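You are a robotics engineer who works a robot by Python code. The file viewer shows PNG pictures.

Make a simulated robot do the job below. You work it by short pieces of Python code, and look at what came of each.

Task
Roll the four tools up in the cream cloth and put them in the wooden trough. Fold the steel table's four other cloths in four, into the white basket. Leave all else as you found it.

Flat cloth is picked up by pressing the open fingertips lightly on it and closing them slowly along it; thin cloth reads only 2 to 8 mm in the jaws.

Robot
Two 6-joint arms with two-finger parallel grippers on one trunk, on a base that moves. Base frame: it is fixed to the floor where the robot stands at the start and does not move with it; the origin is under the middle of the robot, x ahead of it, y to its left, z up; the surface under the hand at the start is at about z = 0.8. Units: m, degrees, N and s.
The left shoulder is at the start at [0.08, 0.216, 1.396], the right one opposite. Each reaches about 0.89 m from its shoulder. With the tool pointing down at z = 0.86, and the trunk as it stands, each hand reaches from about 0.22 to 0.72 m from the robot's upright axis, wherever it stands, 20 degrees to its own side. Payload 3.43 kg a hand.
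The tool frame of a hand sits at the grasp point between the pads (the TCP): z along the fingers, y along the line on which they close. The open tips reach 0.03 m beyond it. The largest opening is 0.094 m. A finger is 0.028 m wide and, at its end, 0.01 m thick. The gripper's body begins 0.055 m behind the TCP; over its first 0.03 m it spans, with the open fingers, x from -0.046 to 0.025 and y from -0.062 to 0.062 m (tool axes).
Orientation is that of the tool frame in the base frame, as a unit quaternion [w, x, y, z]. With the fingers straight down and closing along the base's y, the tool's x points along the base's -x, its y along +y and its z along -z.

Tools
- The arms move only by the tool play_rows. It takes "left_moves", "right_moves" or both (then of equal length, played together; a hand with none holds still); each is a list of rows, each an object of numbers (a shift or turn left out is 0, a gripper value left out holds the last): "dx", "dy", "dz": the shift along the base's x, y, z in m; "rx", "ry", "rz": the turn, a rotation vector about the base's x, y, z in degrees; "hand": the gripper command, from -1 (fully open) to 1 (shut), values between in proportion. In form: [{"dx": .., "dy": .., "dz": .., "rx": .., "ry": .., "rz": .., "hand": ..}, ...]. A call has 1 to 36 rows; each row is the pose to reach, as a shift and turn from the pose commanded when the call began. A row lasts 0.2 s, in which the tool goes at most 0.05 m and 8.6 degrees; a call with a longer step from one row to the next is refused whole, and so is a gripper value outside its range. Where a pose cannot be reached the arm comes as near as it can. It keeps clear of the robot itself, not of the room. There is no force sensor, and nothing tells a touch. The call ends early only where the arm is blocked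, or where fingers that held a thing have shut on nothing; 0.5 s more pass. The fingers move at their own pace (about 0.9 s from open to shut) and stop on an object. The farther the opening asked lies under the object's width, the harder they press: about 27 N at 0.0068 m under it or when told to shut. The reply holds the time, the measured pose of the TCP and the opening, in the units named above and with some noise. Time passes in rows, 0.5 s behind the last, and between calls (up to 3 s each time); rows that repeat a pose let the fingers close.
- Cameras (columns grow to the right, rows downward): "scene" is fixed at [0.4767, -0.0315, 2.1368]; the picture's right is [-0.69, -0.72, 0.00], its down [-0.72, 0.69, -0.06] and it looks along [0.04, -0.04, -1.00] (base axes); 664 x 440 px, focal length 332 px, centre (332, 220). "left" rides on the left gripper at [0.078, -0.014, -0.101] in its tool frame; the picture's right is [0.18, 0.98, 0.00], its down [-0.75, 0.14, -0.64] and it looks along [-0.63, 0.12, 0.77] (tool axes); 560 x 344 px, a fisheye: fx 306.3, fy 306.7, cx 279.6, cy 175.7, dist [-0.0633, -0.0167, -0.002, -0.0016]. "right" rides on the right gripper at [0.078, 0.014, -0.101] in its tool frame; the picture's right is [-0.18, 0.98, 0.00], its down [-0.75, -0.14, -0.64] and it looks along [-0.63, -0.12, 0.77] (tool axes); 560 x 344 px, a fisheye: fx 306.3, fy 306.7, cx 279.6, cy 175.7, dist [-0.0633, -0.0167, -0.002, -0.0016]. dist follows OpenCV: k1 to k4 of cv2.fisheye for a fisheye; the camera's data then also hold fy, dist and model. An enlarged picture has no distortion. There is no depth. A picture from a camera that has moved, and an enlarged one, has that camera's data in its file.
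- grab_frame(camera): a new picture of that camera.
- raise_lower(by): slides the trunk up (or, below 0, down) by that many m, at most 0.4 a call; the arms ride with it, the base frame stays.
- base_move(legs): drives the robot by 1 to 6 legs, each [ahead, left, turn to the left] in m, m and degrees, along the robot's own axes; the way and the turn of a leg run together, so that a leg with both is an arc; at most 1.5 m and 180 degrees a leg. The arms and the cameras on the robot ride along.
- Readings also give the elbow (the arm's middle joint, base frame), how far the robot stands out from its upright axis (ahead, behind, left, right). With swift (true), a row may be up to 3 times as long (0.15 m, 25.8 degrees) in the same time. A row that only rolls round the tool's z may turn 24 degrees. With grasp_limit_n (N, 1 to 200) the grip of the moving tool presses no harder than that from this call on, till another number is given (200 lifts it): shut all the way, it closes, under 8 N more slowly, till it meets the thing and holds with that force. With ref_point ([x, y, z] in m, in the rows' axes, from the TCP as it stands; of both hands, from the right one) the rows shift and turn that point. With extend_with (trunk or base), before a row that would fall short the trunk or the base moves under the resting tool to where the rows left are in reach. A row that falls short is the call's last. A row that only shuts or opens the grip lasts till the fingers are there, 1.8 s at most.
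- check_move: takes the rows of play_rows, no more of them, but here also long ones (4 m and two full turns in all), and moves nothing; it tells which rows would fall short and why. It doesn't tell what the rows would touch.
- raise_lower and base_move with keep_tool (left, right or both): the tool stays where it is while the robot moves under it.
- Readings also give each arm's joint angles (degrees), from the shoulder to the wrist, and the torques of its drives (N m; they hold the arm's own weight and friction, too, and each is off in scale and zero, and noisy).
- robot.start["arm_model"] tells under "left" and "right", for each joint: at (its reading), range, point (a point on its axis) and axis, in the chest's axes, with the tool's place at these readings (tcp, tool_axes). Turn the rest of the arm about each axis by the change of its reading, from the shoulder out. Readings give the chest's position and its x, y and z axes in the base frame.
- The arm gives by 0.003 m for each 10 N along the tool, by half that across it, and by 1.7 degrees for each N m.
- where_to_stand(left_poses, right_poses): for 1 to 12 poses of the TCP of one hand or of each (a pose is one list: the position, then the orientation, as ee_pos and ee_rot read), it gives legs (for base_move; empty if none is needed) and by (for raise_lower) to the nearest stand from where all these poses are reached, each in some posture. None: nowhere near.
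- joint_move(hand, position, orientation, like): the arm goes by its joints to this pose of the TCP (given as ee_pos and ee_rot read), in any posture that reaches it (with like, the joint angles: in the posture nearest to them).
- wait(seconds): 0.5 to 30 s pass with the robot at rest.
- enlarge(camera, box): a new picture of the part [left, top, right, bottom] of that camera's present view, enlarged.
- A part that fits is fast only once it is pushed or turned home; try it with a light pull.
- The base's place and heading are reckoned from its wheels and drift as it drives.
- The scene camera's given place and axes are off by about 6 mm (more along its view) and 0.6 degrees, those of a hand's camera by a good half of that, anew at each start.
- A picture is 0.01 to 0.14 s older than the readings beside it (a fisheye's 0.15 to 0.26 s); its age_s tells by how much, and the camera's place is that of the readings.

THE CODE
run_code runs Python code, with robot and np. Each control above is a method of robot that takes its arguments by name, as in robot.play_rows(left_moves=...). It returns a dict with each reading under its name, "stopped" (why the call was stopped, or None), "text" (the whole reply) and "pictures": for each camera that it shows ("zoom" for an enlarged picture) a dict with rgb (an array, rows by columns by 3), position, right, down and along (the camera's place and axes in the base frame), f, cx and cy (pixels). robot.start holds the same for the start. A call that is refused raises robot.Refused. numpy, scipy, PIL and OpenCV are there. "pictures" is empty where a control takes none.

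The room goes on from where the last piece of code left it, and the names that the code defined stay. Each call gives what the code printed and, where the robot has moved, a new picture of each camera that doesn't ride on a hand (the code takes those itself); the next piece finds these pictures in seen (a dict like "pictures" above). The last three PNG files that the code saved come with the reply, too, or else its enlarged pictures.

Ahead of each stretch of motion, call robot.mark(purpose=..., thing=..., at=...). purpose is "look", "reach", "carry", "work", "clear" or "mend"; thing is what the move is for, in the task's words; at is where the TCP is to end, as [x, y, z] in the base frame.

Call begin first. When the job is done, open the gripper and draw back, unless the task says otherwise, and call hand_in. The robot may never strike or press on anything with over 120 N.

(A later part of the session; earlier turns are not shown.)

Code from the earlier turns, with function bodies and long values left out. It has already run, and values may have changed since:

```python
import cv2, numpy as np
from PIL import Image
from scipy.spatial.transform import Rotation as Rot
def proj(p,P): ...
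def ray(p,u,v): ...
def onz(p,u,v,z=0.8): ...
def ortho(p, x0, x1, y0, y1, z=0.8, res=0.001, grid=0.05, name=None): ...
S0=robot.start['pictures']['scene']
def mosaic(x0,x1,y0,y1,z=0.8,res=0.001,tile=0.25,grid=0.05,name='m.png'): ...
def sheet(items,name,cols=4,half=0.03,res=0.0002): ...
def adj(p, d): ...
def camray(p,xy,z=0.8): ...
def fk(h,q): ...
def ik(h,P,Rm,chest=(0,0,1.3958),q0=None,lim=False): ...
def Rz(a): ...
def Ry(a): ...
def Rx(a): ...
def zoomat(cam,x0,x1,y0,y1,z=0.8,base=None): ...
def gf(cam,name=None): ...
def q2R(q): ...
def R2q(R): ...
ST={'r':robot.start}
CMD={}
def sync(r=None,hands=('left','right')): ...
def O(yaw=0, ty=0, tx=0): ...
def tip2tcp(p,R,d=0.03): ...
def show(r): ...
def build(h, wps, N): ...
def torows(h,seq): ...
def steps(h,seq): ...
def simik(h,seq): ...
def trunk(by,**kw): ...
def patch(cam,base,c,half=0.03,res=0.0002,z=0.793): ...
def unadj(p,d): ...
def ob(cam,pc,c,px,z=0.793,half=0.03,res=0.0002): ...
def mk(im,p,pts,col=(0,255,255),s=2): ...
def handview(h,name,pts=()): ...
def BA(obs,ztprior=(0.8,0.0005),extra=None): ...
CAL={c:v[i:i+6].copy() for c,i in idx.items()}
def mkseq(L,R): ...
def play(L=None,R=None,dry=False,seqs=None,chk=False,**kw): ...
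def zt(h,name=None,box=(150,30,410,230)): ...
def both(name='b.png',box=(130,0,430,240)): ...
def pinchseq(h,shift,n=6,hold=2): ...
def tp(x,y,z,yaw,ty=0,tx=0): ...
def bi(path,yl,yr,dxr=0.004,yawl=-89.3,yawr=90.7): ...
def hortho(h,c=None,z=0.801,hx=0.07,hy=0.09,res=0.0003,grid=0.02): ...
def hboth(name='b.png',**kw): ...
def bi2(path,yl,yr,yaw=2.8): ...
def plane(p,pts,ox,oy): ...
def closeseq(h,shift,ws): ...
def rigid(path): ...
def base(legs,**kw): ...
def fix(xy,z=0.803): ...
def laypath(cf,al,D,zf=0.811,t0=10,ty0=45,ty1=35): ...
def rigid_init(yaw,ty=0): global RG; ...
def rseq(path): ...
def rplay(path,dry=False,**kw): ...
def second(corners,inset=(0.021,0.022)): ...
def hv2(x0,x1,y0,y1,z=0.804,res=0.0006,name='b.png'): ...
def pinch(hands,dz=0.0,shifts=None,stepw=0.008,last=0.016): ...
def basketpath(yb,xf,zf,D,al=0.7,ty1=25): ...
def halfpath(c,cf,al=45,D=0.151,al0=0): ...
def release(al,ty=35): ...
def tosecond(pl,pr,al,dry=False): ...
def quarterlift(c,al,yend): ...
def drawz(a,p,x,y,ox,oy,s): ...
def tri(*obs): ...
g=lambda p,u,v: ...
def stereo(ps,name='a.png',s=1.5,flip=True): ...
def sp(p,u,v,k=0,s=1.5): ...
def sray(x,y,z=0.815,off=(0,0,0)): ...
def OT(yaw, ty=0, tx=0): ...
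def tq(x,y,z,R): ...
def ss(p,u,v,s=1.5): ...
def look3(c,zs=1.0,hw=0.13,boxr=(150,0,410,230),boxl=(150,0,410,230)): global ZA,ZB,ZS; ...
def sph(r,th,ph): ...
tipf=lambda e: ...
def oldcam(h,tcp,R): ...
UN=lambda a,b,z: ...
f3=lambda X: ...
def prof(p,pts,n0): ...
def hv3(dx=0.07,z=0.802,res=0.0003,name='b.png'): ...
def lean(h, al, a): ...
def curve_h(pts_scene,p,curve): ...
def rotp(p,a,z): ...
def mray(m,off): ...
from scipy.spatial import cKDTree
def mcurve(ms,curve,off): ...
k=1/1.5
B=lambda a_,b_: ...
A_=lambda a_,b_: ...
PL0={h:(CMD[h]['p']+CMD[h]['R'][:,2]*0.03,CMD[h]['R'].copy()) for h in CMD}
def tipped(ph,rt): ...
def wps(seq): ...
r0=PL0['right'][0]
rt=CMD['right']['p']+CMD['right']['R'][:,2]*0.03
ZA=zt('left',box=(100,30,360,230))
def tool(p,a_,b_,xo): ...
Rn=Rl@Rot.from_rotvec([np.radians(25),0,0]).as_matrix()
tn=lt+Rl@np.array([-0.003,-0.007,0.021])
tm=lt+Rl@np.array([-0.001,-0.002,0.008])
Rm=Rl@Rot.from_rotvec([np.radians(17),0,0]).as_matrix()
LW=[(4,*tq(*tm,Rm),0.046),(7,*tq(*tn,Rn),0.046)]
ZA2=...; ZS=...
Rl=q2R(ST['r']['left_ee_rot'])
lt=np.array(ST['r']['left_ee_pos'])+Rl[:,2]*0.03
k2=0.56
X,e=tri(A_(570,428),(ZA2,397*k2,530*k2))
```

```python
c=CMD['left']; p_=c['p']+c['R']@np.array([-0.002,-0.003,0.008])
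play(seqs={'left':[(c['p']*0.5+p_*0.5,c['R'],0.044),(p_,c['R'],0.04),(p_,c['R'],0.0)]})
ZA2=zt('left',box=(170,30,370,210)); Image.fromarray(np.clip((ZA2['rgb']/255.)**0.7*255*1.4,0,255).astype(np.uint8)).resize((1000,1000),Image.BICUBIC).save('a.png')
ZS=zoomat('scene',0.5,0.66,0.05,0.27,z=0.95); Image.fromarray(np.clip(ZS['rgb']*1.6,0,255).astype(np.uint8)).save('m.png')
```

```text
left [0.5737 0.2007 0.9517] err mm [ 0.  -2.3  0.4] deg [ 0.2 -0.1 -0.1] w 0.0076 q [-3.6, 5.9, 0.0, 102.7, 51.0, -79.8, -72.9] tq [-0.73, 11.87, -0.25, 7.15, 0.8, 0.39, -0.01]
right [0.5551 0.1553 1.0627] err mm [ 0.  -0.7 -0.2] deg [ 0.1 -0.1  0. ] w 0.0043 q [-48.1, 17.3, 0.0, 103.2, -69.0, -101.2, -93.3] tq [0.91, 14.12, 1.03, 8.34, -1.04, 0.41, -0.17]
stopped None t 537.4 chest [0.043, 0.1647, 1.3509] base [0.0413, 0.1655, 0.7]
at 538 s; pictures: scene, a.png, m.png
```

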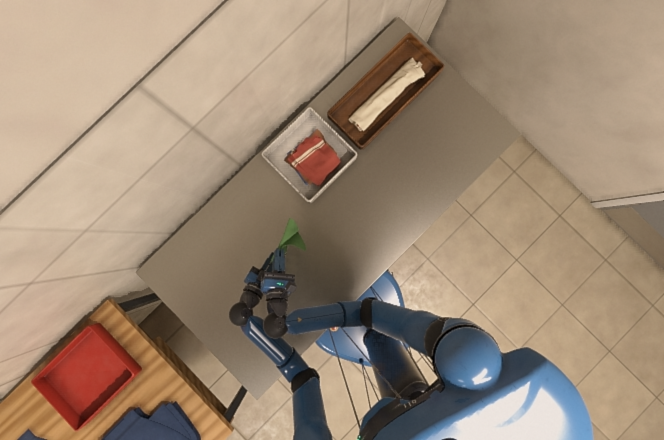

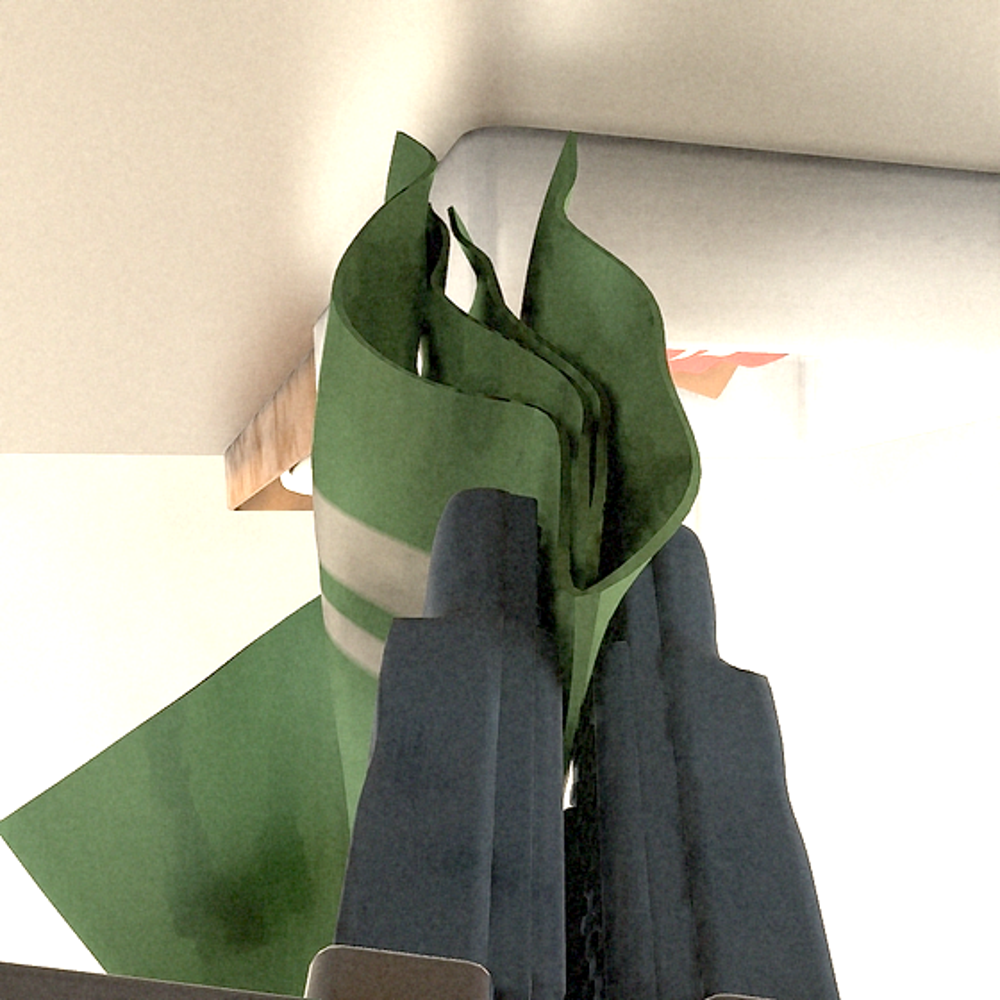

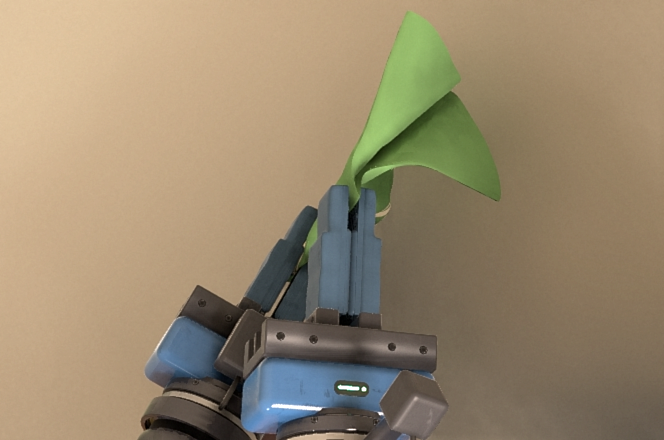

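```python
from scipy.spatial.transform import Slerp
Rr=CMD['right']['R']; rt=CMD['right']['p']+Rr[:,2]*0.03; Rl=CMD['left']['R']; lt=CMD['left']['p']+Rl[:,2]*0.03
rel0=(Rr.T@(lt-rt),Rr.T@Rl); print(rel0[0])
Rr1=PL0['right'][1]; Rl1=PL0['left'][1]
lt1=PL0['left'][0]+Rl1@np.array([-0.006,0,0.015]); rel1=(Rr1.T@(lt1-r0),Rr1.T@Rl1); print(rel1[0])
sl=Slerp([0,1],Rot.from_matrix([rel0[1],rel1[1]]))
LW=[];RW=[]
for t,f,ph,dr in [(4,0.35,38,[0.028,0,0.06]),(8,0.72,18,[0.012,0,0.035]),(13,1.0,0,[0.005,0,0.01])]:
    Rq=Rx(-ph)@Rr1; q=r0+dr; RW.append((t,*tq(*q,Rq),None)); LW.append((t,*tq(*(q+Rq@(rel0[0]*(1-f)+rel1[0]*f)),Rq@sl(f).as_matrix()),None))
play(LW,RW,dry=True,chk=True)
s=mkseq(LW,RW); print(np.round([np.linalg.norm(tipf(a)-tipf(b)) for a,b in zip(s['left'],s['right'])],3))
if 'every row' in robot.check_move(**{h+'_moves':torows(h,q) for h,q in s.items()})['text']:
    play(LW,RW)
    ZA=zt('left',box=(120,50,310,210)); ZB=zt('right',box=(260,40,440,210))
    Image.fromarray(np.clip(np.hstack([ZA['rgb'],ZB['rgb']])*1.7,0,255).astype(np.uint8)).resize((1680,840),Image.BICUBIC).save('a.png')
    ZS=zoomat('scene',0.48,0.6,0.1,0.3,z=0.9); Image.fromarray(np.clip(ZS['rgb']*1.6,0,255).astype(np.uint8)).resize((996,660),Image.BICUBIC).save('m.png')
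```

```text
[-0.1188  0.0156  0.027 ]
[-0.1178  0.0025  0.015 ]
left n 13 step 0.012 6.6 ikerr 0.00 qmin [-26.  -4.   0. 104. -17. -85. -72.] qmax [ -3.   5.   0. 129.  49. -80. -68.]
right n 13 step 0.008 5.9 ikerr 0.00 qmin [ -48.    1.    0.  104.  -68. -102.  -92.] qmax [-36.  17.   0. 127. -25. -90. -62.]
every row is in reach
[0.122 0.121 0.121 0.121 0.121 0.12  0.12  0.12  0.118 0.118 0.118 0.118 0.119]
left [0.5281 0.2535 0.9955] err mm [-0.6 -2.4  0.6] deg [-0.1 -0.   0.2] w 0.0076 q [-26.4, -3.4, 0.0, 129.2, -17.7, -85.1, -69.1] tq [0.3, 7.78, -0.29, 7.33, -0.48, 0.75, -0.01]
right [0.5198 0.1378 1.0075] err mm [-0.3 -0.3  0.1] deg [ 0.2 -0.2  0.1] w 0.0043 q [-36.0, 0.6, 0.0, 127.3, -24.5, -89.9, -61.8] tq [1.73, 9.25, 1.09, 7.55, -0.69, 0.52, -0.11]
stopped None t 541.2 chest [0.0428, 0.1646, 1.3509] base [0.0413, 0.1655, 0.7]
at 542 s; pictures: scene, a.png, m.png
```

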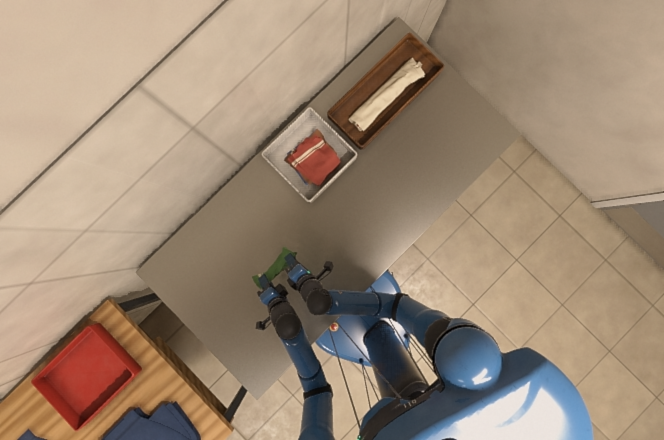

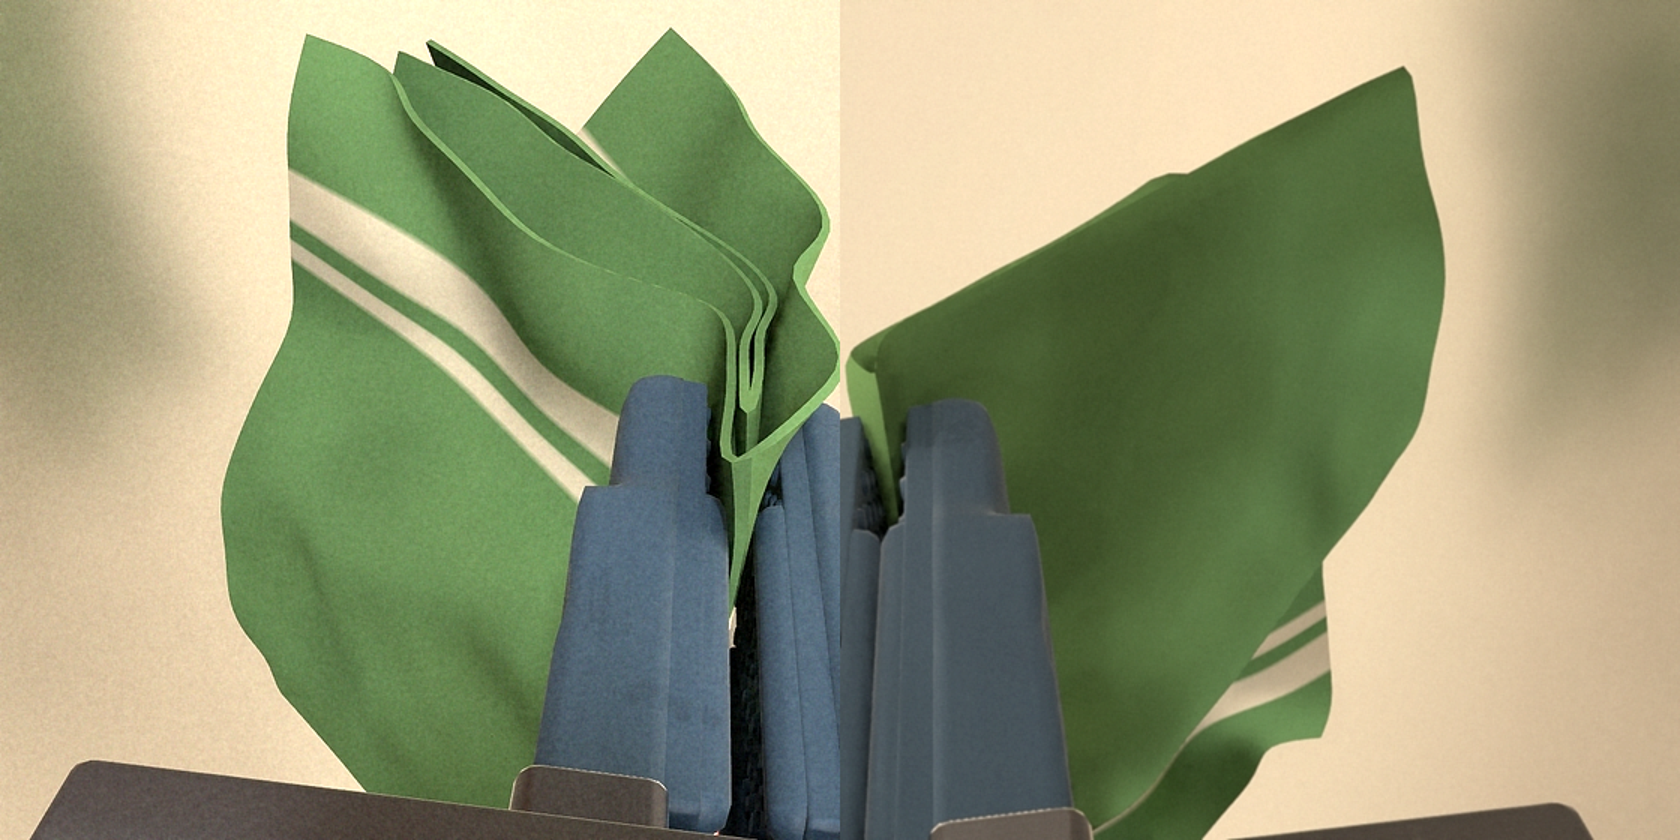

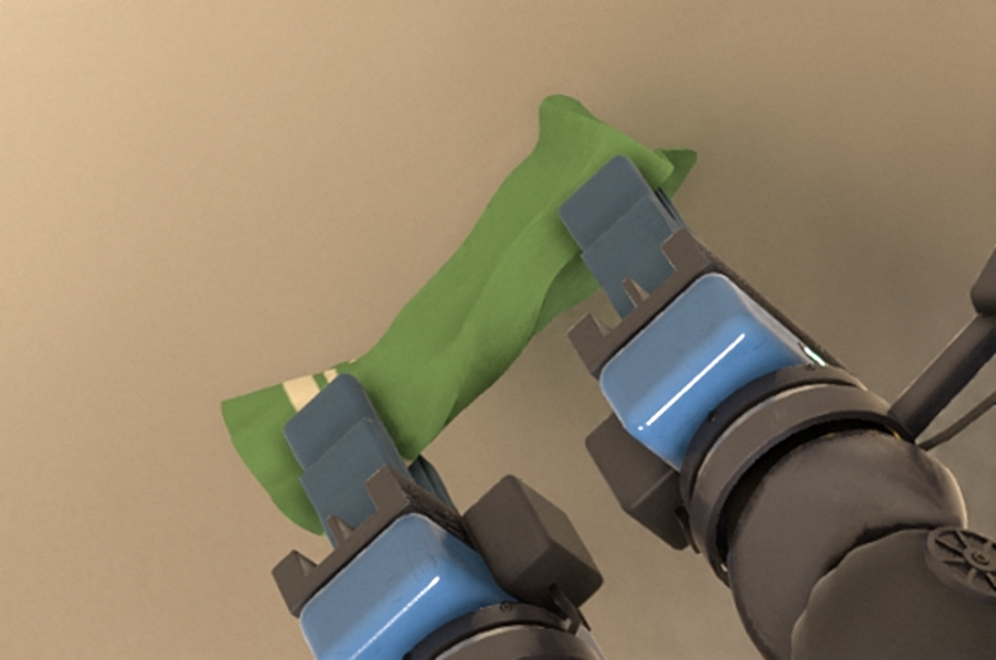

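```python
print('tips',[np.round(tipf((CMD[h]['p'],CMD[h]['R'])),4) for h in ('left','right')])
print('outer near',tri(A_(307,36),B(1321,737)))
print('outer far',tri(A_(671,29),ss(ZS,221,402)))
print('near tube',tri(B(1405,67),ss(ZS,696,151)))
print('far tube',tri(B(1170,173),ss(ZS,556,95)))
for a_,b_ in [(399,51),(429,41)]:
    for z in (0.85,0.865): print(np.round(onz(ZA,a_*k,b_*k,z),3))
```

```text
tips [array([0.5495, 0.2559, 0.9733]), array([0.5409, 0.1381, 0.9859])]
outer near (array([0.5417, 0.2815, 0.8708]), [0.002, 0.002])
outer far (array([0.5868, 0.2937, 0.9123]), [0.0, 0.0])
near tube (array([0.537 , 0.1215, 0.8588]), [0.0015, 0.0015])
far tube (array([0.5873, 0.144 , 0.8593]), [0.0012, 0.0012])
[0.574 0.272 0.85 ]
[0.565 0.277 0.865]
[0.581 0.274 0.85 ]
[0.571 0.278 0.865]
at 542 s; pictures: none, as the robot has not moved
```

```python
robot.mark(purpose='carry',thing='folded green cloth to the white basket',at=[0.70,-0.235,0.88])
base([[0.0,-0.365,0]])
im=mosaic(0.45,0.95,-0.36,0.0,z=0.835,res=0.0006,tile=0.25,name='m.png'); I=np.array(Image.open('m.png')); Image.fromarray(np.clip(I*1.4,0,255).astype(np.uint8)).save('m.png')
ZA=zt('left',box=(240,0,420,170)); ZB=zt('right',box=(140,0,320,170))
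Image.fromarray(np.clip(np.hstack([ZA['rgb'],ZB['rgb']])*1.2,0,255).astype(np.uint8)).save('a.png')
print([np.round(tipf((CMD[h]['p'],CMD[h]['R'])),4) for h in ('left','right')])
```

```text
left [ 0.531  -0.1048  0.995 ] err mm [0. 0. 0.] deg [0. 0. 0.] w 0.0076 q [-26.3, -3.4, 0.0, 129.2, -17.5, -85.1, -69.1] tq [-0.1, 7.99, -0.37, 7.7, -0.41, 0.77, -0.06]
right [ 0.5234 -0.2204  1.0076] err mm [0. 0. 0.] deg [0. 0. 0.] w 0.0043 q [-36.1, 0.6, 0.0, 127.3, -24.6, -90.0, -61.8] tq [1.31, 8.45, 0.76, 7.89, -0.76, 0.47, -0.01]
stopped None t 544.7 chest [0.0462, -0.195, 1.3509] base [0.0479, -0.1974, 0.5]
[array([ 0.5518, -0.1048,  0.9734]), array([ 0.5443, -0.2203,  0.9861])]
at 545 s; pictures: scene, m.png, a.png
```

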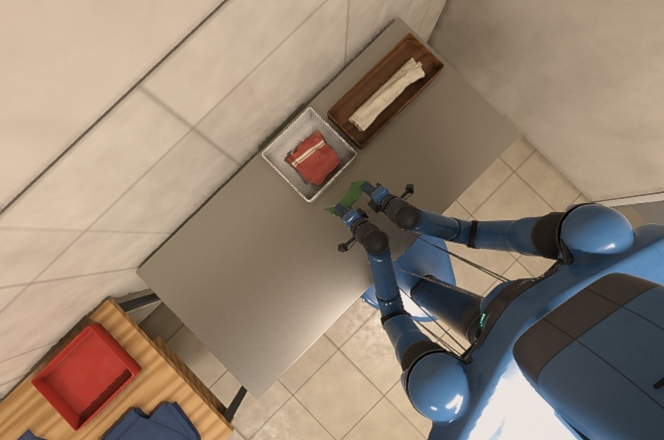

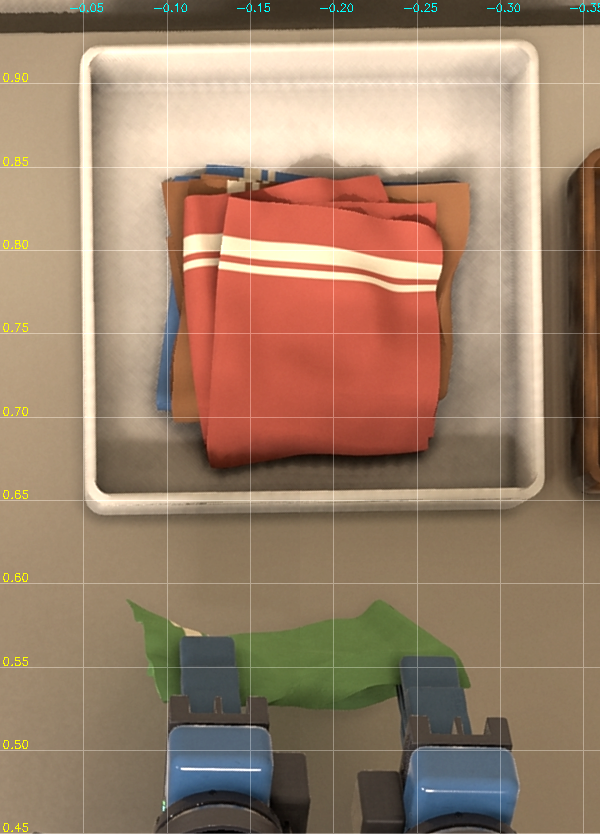

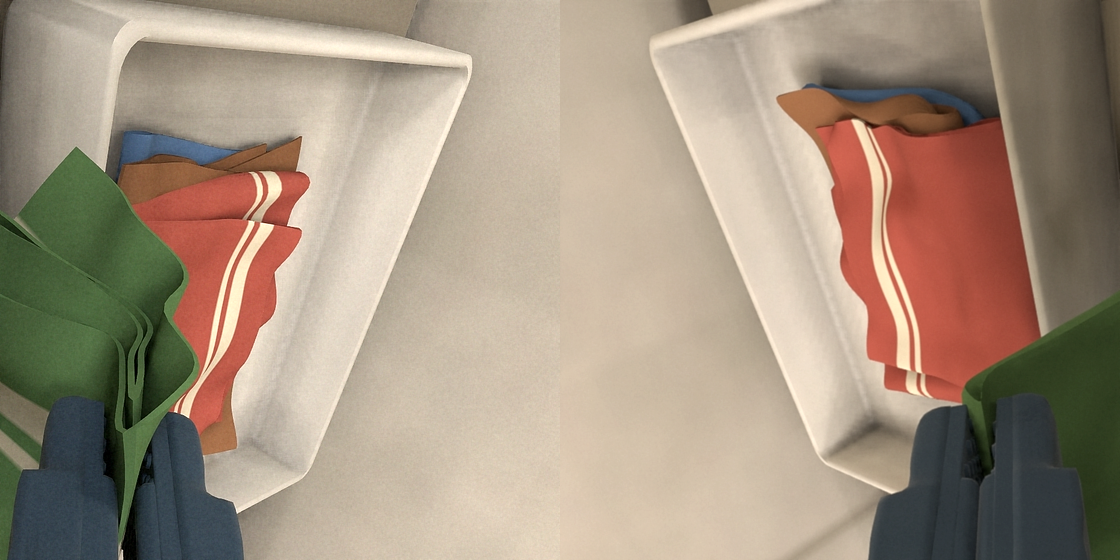

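```python
print(tri((ZA,300,229),(ZB,868-560,360))); print(tri((ZA,260,221),(ZB,903-560,366)))
c=rigid_init(0,44); print(c); Y=-0.18
path=[(5,[0.59,-0.168,1.005],0,46,None),(11,[0.73,-0.177,1.012],0,48,None),(18,[0.866,Y,0.988],0,50,None)]
rplay(path,dry=True,chk=True)
if 'every row' in robot.check_move(**{h+'_moves':torows(h,s) for h,s in rseq(path)[0].items()})['text']:
    rplay(path)
    ZA=zt('left',box=(60,10,330,230)); ZB=zt('right',box=(230,10,500,230))
    Image.fromarray(np.clip(np.hstack([ZA['rgb'],ZB['rgb']])*1.2,0,255).astype(np.uint8)).resize((1680,840),Image.BICUBIC).save('a.png')
```

```text
(array([ 0.8298, -0.1176,  0.8401]), [0.0014, 0.0014])
(array([ 0.8039, -0.1152,  0.8319]), [0.0023, 0.0023])
[ 0.5481 -0.1626  0.9798]
left n 18 step 0.027 0.5 ikerr 0.00 qmin [-26.  -3.   0.  61. -17. -86. -74.] qmax [-15.  41.   0. 129. -13. -54. -69.]
right n 18 step 0.027 0.5 ikerr 0.00 qmin [-36.   1.   0.  65. -25. -90. -72.] qmax [-16.  40.   0. 127. -15. -57. -62.]
every row is in reach
left [ 0.8476 -0.1241  1.0018] err mm [ 0.2 -1.9  0.4] deg [0.2 0.1 0.3] w 0.0076 q [-15.2, 41.4, 0.0, 60.6, -13.9, -53.8, -71.8] tq [0.08, 22.22, -0.05, 8.51, -0.46, 0.8, -0.09]
right [ 0.8383 -0.2397  1.013 ] err mm [-0.2 -1.9 -0.1] deg [-0.   0.4  0.1] w 0.0043 q [-16.3, 40.1, 0.0, 65.1, -15.3, -57.7, -70.7] tq [1.82, 20.66, 0.39, 8.87, -0.6, 0.7, 0.06]
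stopped None t 548.8 chest [0.0464, -0.1975, 1.3509] base [0.0479, -0.1974, 0.5]
at 549 s; pictures: scene, a.png
```

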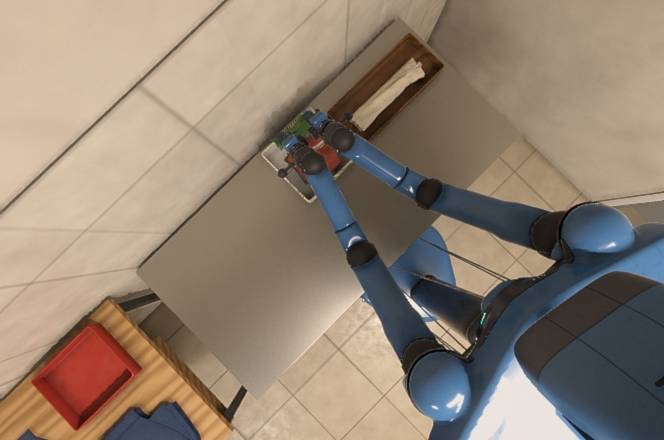

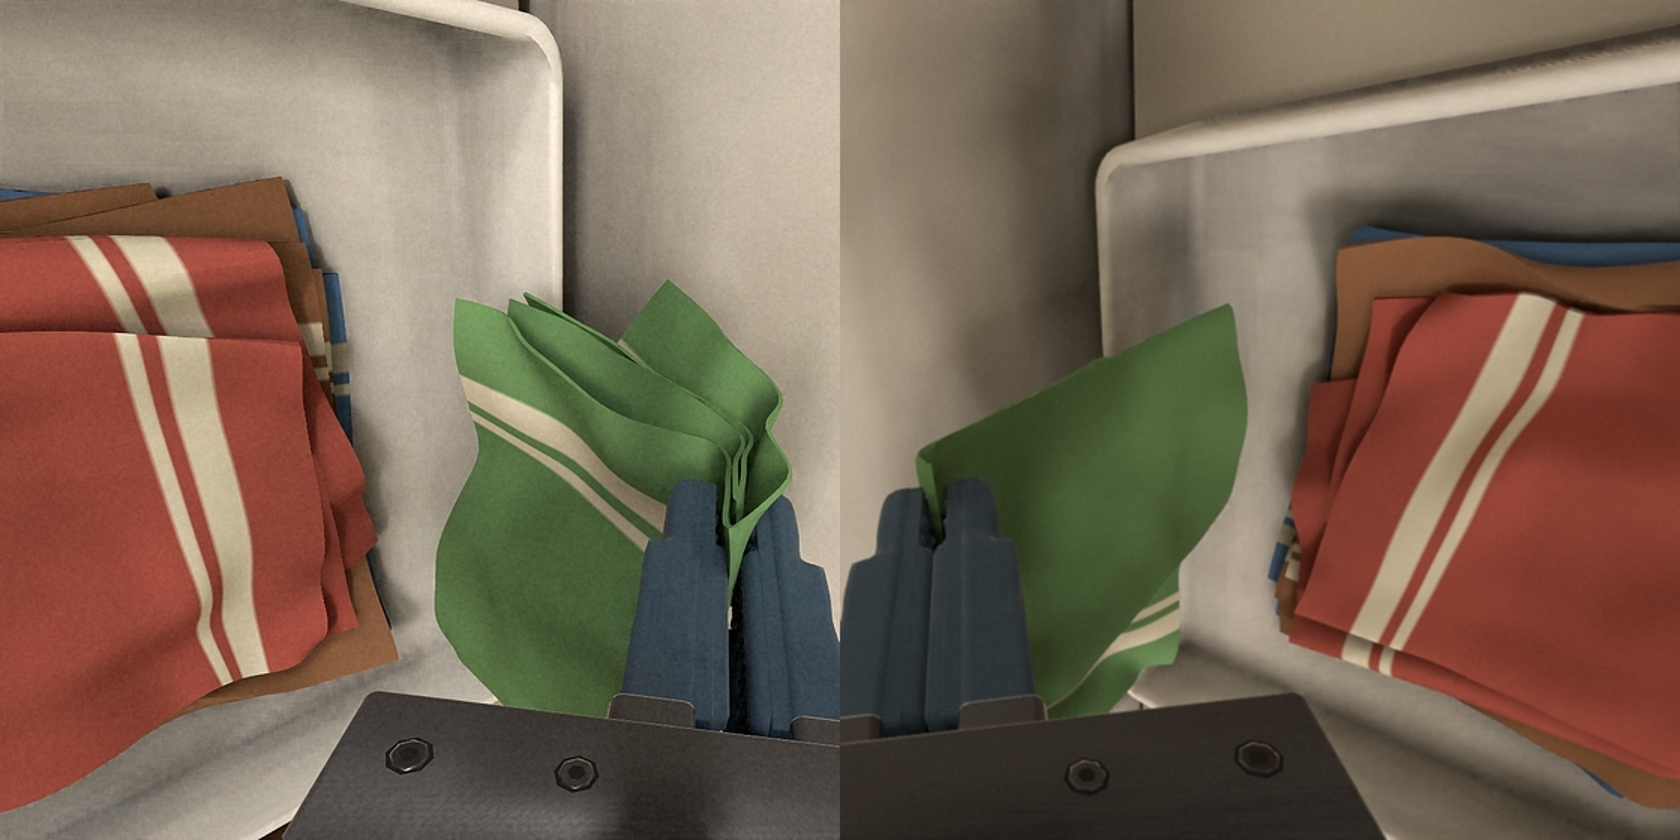

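```python
for o in [(A_(301,343),B(1293,612)),(A_(208,338),B(1357,636)),(A_(268,672),B(1518,293)),(A_(376,545),B(1310,382)),(A_(358,627),B(1374,297)),(A_(455,298),B(1173,663))]:
    print(tri(*o))
```

```text
(array([ 0.8334, -0.1201,  0.8403]), [0.0002, 0.0002])
(array([ 0.8092, -0.1176,  0.837 ]), [0.0021, 0.0021])
(array([ 0.7978, -0.2504,  0.8284]), [0.0001, 0.0001])
(array([ 0.8529, -0.2135,  0.8198]), [0.0007, 0.0007])
(array([ 0.8353, -0.2469,  0.8269]), [0.0002, 0.0002])
(array([ 0.8646, -0.0976,  0.8794]), [0.0017, 0.0017])
at 549 s; pictures: none, as the robot has not moved
```

```python
lay=[(3,[0.858,Y,0.96],0,50,None),(6,[0.825,Y,0.944],0,50,None),(9,[0.79,Y,0.921],0,50,None),(13,[0.755,Y,0.892],0,50,None),(16,[0.729,Y,0.869],0,50,None),(18,[0.719,Y,0.863],0,50,None)]
rplay(lay,dry=True,chk=True); rplay(lay)
ZA=zt('left',box=(200,10,470,230)); ZB=zt('right',box=(90,10,360,230))
Image.fromarray(np.clip(np.hstack([ZA['rgb'],ZB['rgb']])*1.2,0,255).astype(np.uint8)).resize((1680,840),Image.BICUBIC).save('a.png')
im=mosaic(0.62,0.95,-0.34,-0.03,z=0.845,res=0.0005,tile=0.18,name='m.png'); I=np.array(Image.open('m.png')); Image.fromarray(np.clip(I*1.4,0,255).astype(np.uint8)).save('m.png')
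```

```text
left n 18 step 0.015 0.0 ikerr 0.00 qmin [-20.  14.   0.  59. -19. -53. -72.] qmax [-15.  41.   0.  82. -13. -50. -65.]
right n 18 step 0.015 0.0 ikerr 0.00 qmin [-22.  14.   0.  64. -22. -56. -70.] qmax [-17.  40.   0.  85. -16. -53. -61.]
every row is in reach
left [ 0.7005 -0.1245  0.8768] err mm [ 0.1 -2.3  0.4] deg [0.2 0.1 0.3] w 0.0076 q [-19.9, 14.3, 0.0, 82.4, -19.4, -50.0, -64.2] tq [-0.26, 15.11, 0.22, 7.86, -0.5, 0.73, -0.05]
right [ 0.6913 -0.24    0.8881] err mm [-0.2 -2.2 -0. ] deg [-0.   0.4  0.1] w 0.0043 q [-22.0, 13.4, 0.0, 85.6, -21.5, -53.5, -61.9] tq [2.14, 14.05, 0.7, 8.86, -0.55, 0.83, 0.01]
stopped None t 554.0 chest [0.0464, -0.1976, 1.3509] base [0.0479, -0.1974, 0.5]
at 554 s; pictures: scene, a.png, m.png
```

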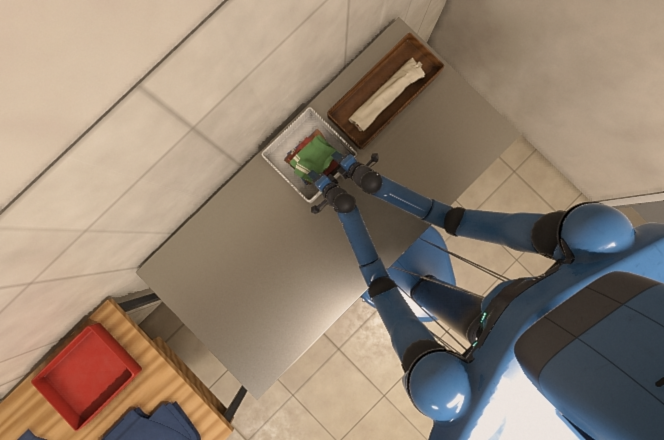

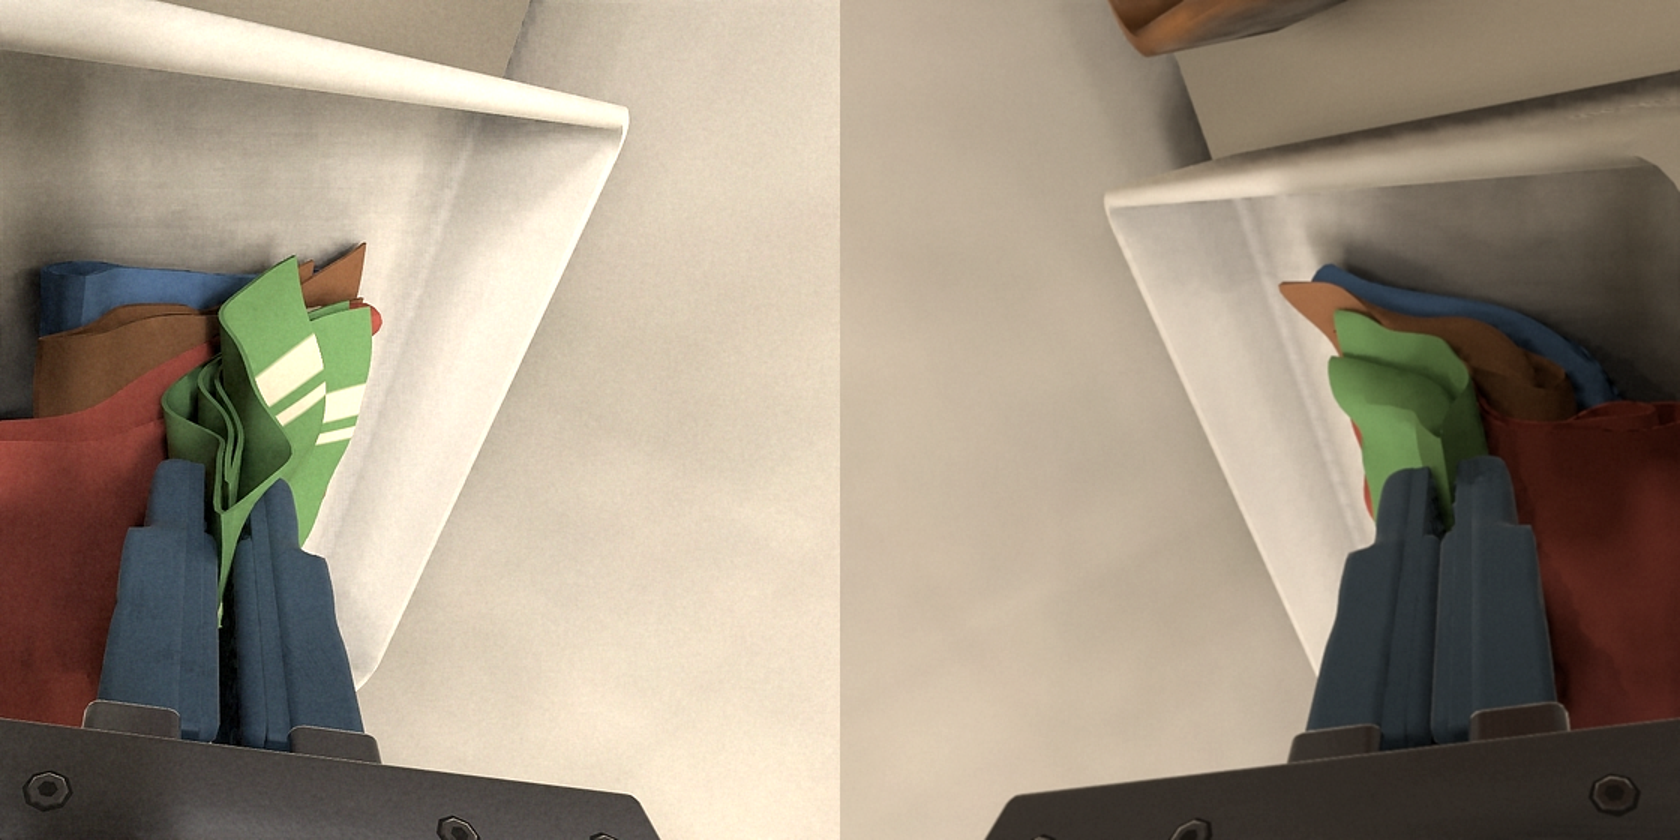

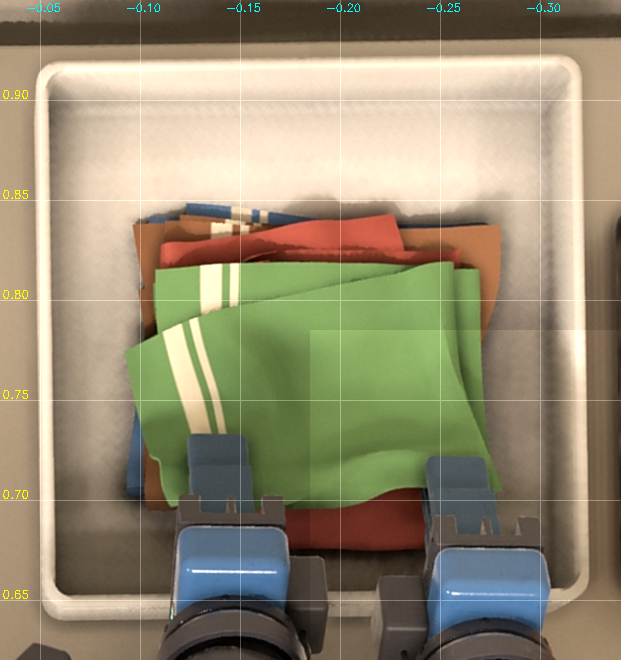

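```python
robot.mark(purpose='clear',thing='green cloth in the basket',at=[0.61,-0.25,0.97])
rel=[(3,[0.709,Y,0.862],0,49,None),(4,[0.709,Y,0.863],0,48,0.016),(6,[0.708,Y,0.865],0,48,0.021),(11,[0.670,Y,0.893],0,46,0.022),(16,[0.63,Y,0.94],0,38,0.03,0.02)]
rplay(rel,dry=True,chk=True); rplay(rel)
ZA=zt('left',box=(200,0,470,230)); ZB=zt('right',box=(90,0,360,230))
Image.fromarray(np.clip(np.hstack([ZA['rgb'],ZB['rgb']])*1.2,0,255).astype(np.uint8)).resize((1680,840),Image.BICUBIC).save('a.png')
im=mosaic(0.62,0.95,-0.34,-0.03,z=0.845,res=0.0004,tile=0.12,name='m.png'); I=np.array(Image.open('m.png')); Image.fromarray(np.clip(I*1.4,0,255).astype(np.uint8)).save('m.png')
```

```text
left n 16 step 0.016 2.2 ikerr 0.00 qmin [-21.   8.   0.  83. -19. -83. -72.] qmax [-20.  14.   0. 110. -12. -50. -65.]
right n 16 step 0.016 2.2 ikerr 0.00 qmin [-25.   9.   0.  86. -22. -86. -69.] qmax [-22.  13.   0. 111. -15. -53. -61.]
every row is in reach
left [ 0.6149 -0.1135  0.9568] err mm [ 0.3 -1.3 -0.1] deg [ 0.3 -0.2  0.1] w 0.0286 q [-21.1, 8.8, 0.0, 109.7, -12.7, -82.4, -71.7] tq [-1.08, 11.97, -0.11, 7.74, -0.39, 0.64, 0.04]
right [ 0.6078 -0.2502  0.9698] err mm [-0.6 -2.4 -0.5] deg [ 0.1 -0.  -0.1] w 0.0283 q [-23.7, 9.3, 0.0, 111.7, -14.8, -85.5, -69.2] tq [1.08, 12.05, 0.61, 7.93, -0.18, 0.6, -0.15]
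stopped None t 557.7 chest [0.0464, -0.1975, 1.3509] base [0.0479, -0.1974, 0.5]
at 558 s; pictures: scene, a.png, m.png
```

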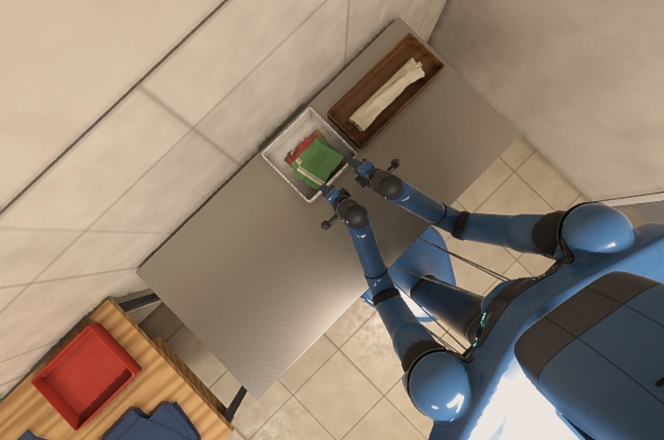

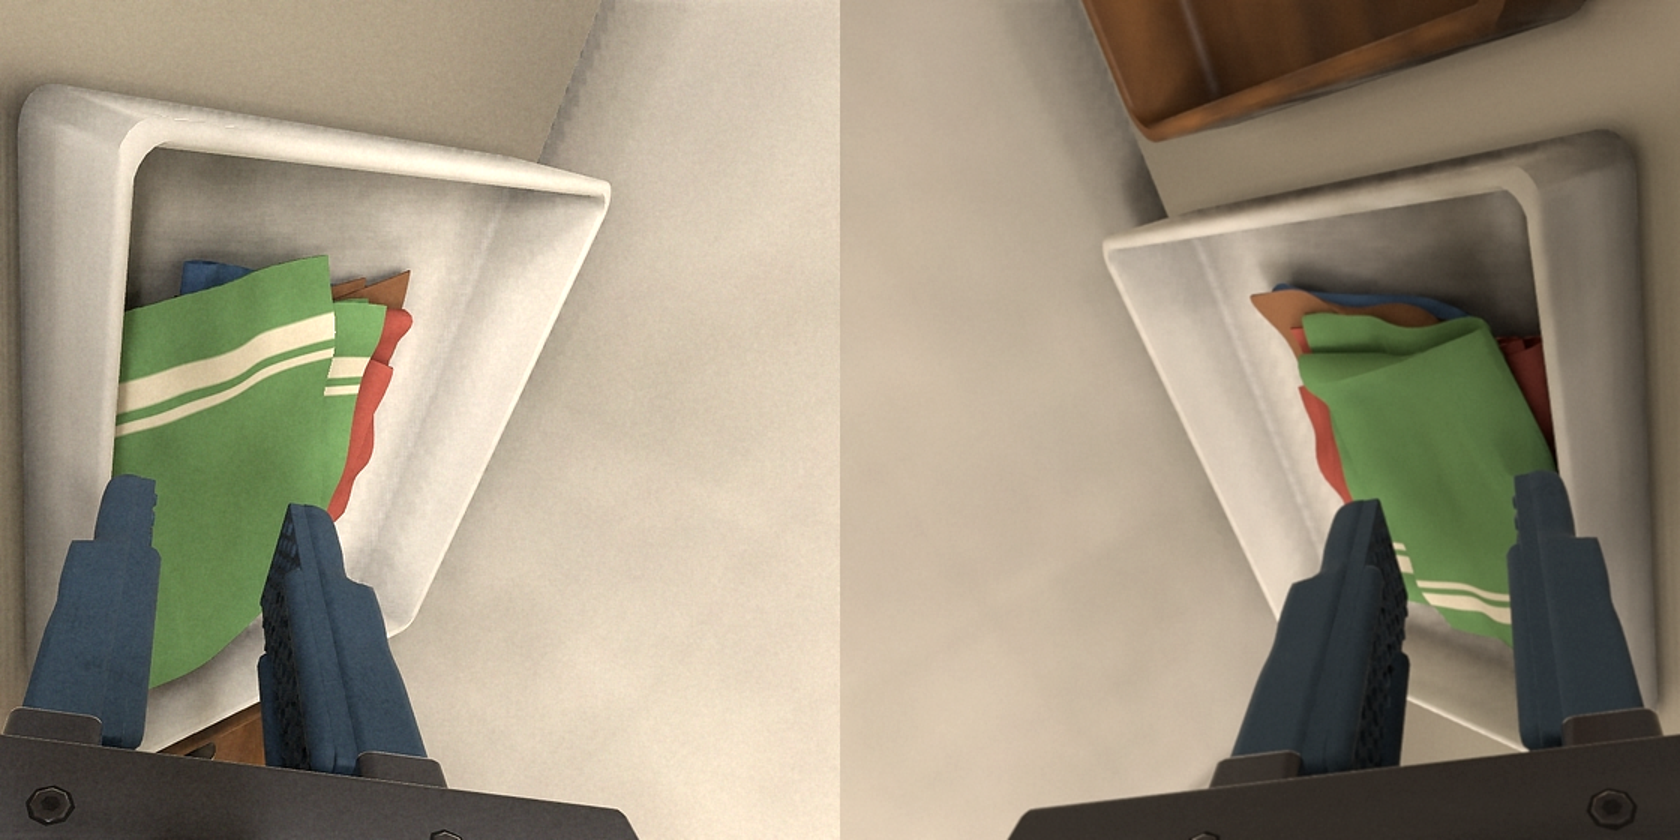

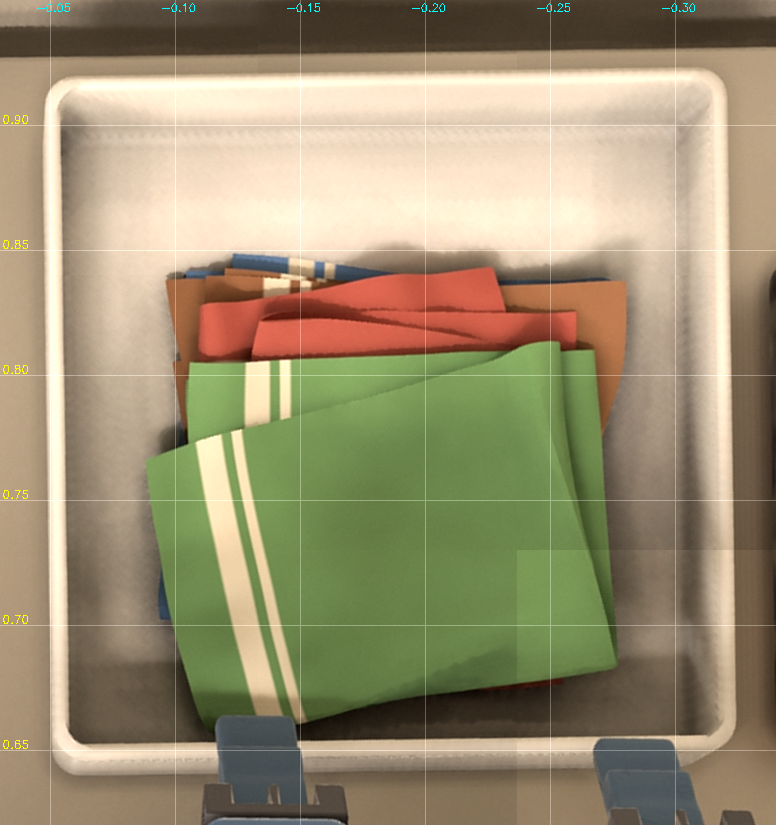

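```python
print(tri(A_(333,313),B(1425,609))); print(tri(A_(327,255),B(1447,629))); print(tri(A_(386,305),B(1412,570)))
SC=adj(S0,CAL['scene'])['position']; off=np.array([0.002,0.0085,0])
def mr(m,z0): d=np.array([*m,z0])-SC; return (SC+off,d/np.linalg.norm(d))
print(tri(A_(333,313),mr((0.773,-0.108),0.845)),tri(A_(327,255),mr((0.766,-0.089),0.845)))
C=np.array([(333,313),(280,325),(230,350),(180,368),(120,385)],float)*k
t=np.linspace(0,len(C)-1,400); C=np.stack([np.interp(t,range(len(C)),C[:,j]) for j in (0,1)],1); T=cKDTree(C)
for m in [(0.76,-0.111),(0.74,-0.1155),(0.72,-0.1195),(0.70,-0.123),(0.68,-0.127)]:
    c0,dd=mr(m,0.845); zs=np.arange(0.82,0.89,0.0005); X=c0+dd*((zs-c0[2])/dd[2])[:,None]; dist=T.query(proj(ZA,X))[0]; j=dist.argmin(); print(np.round(X[j],4),round(dist[j],1))
```

```text
(array([ 0.7748, -0.0945,  0.8366]), [0.0028, 0.0028])
(array([ 0.7696, -0.0749,  0.829 ]), [0.0024, 0.0024])
(array([ 0.8151, -0.0948,  0.8186]), [0.0078, 0.0078])
(array([ 0.7793, -0.0984,  0.8287]), [0.0022, 0.0022]) (array([ 0.7737, -0.0788,  0.8219]), [0.0028, 0.0028])
[ 0.7675 -0.1041  0.82  ] 2.3
[ 0.7471 -0.1087  0.82  ] 0.7
[ 0.726  -0.1125  0.824 ] 0.2
[ 0.7051 -0.1158  0.827 ] 0.2
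[ 0.6849 -0.1199  0.8265] 0.2
at 558 s; pictures: none, as the robot has not moved
```

```python
robot.mark(purpose='mend',thing='green cloth: square the top layer',at=[0.76,-0.15,0.862])
LW=[(6,*tq(0.705,-0.125,0.895,O(-90,33)),0.012),(10,*tq(0.738,-0.131,0.853,O(-90,30)),0.0),(13,*tq(0.743,-0.132,0.836,O(-90,30)),0.0),(20,*tq(0.773,-0.147,0.836,O(-90,30)),0.0)]
play(LW,None,dry=True,chk=True); play(LW,None)
ZA=zt('left',box=(130,20,430,230)); Image.fromarray(np.clip(ZA['rgb']*1.3,0,255).astype(np.uint8)).resize((900,900),Image.BICUBIC).save('a.png')
im=mosaic(0.62,0.95,-0.34,-0.03,z=0.84,res=0.0005,tile=0.18,name='m.png'); I=np.array(Image.open('m.png')); Image.fromarray(np.clip(I*1.4,0,255).astype(np.uint8)).save('m.png')
```

```text
left n 20 step 0.018 1.1 ikerr 0.00 qmin [-21.   9.   0.  54. -12. -82. -73.] qmax [-18.  36.   0. 109.  -9. -61. -70.]
every row is in reach
left [ 0.7576 -0.1489  0.8621] err mm [-0.4 -1.9  0.1] deg [ 0.2 -0.2  0.2] w 0.0 q [-18.6, 35.4, 0.0, 54.5, -10.3, -61.3, -69.6] tq [-0.72, 20.89, -0.24, 7.74, -0.25, 0.58, 0.0]
right [ 0.6082 -0.2501  0.9702] err mm [-0.2 -2.3 -0.1] deg [ 0.1 -0.  -0.1] w 0.0283 q [-23.7, 9.4, 0.0, 111.7, -14.8, -85.5, -69.2] tq [1.2, 12.01, 0.54, 8.42, -0.2, 0.62, -0.08]
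stopped None t 562.0 chest [0.0465, -0.1976, 1.3509] base [0.0479, -0.1974, 0.5]
at 562 s; pictures: scene, a.png, m.png
```

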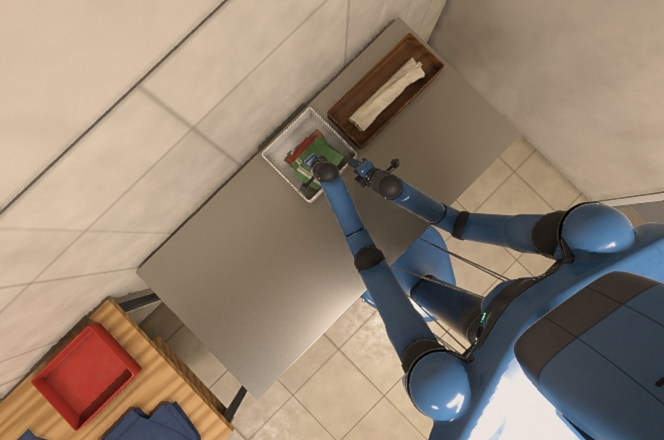

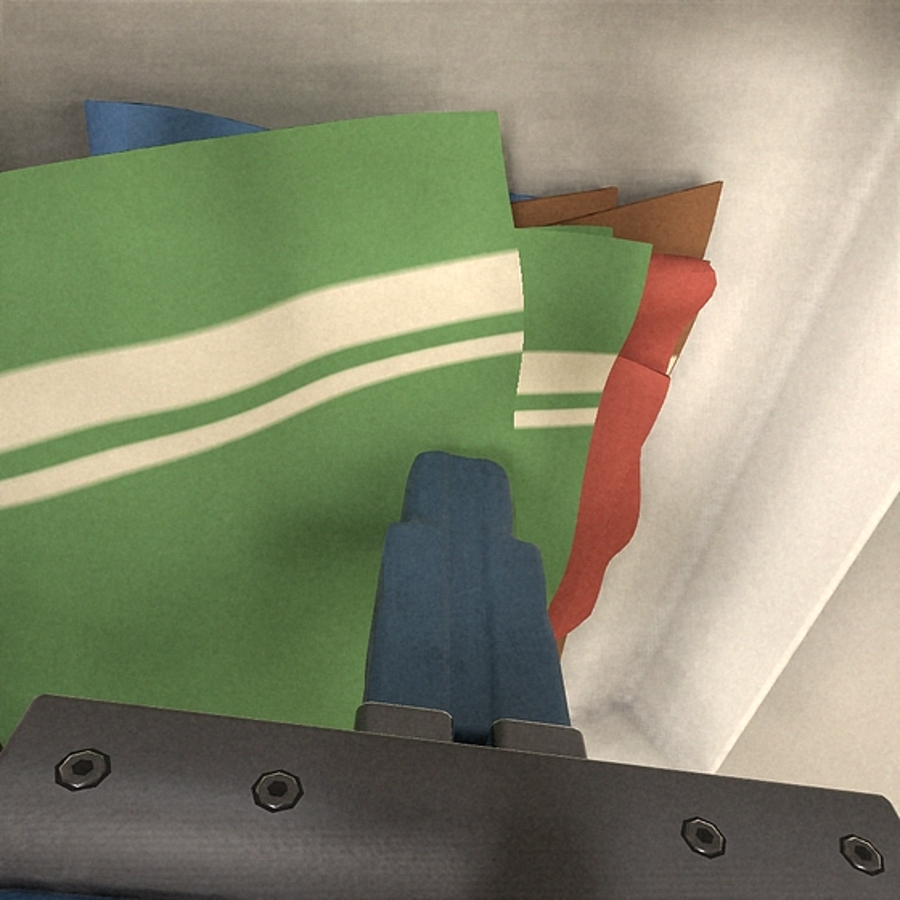

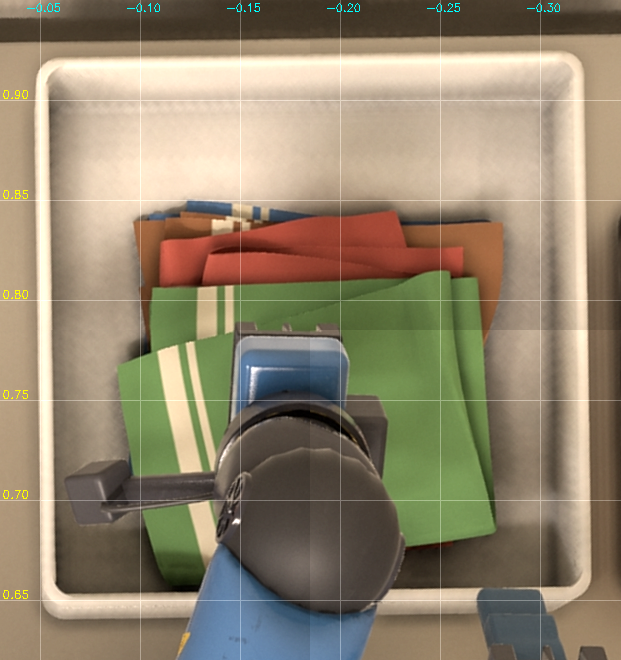

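```python
r=robot.grab_frame(camera='scene')
print(r['text'][:1500])
mosaic(0.62,0.95,-0.34,-0.03,z=0.83,res=0.0005,tile=0.18)
import inspect
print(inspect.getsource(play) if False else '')
print(CMD)
```

```text
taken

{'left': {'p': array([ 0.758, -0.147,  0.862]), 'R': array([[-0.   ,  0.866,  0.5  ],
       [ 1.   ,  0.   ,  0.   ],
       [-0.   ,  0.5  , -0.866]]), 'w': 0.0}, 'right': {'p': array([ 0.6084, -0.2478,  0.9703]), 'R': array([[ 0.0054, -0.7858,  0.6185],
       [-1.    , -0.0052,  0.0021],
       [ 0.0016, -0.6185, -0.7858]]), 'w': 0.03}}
at 562 s; pictures: m.png
```

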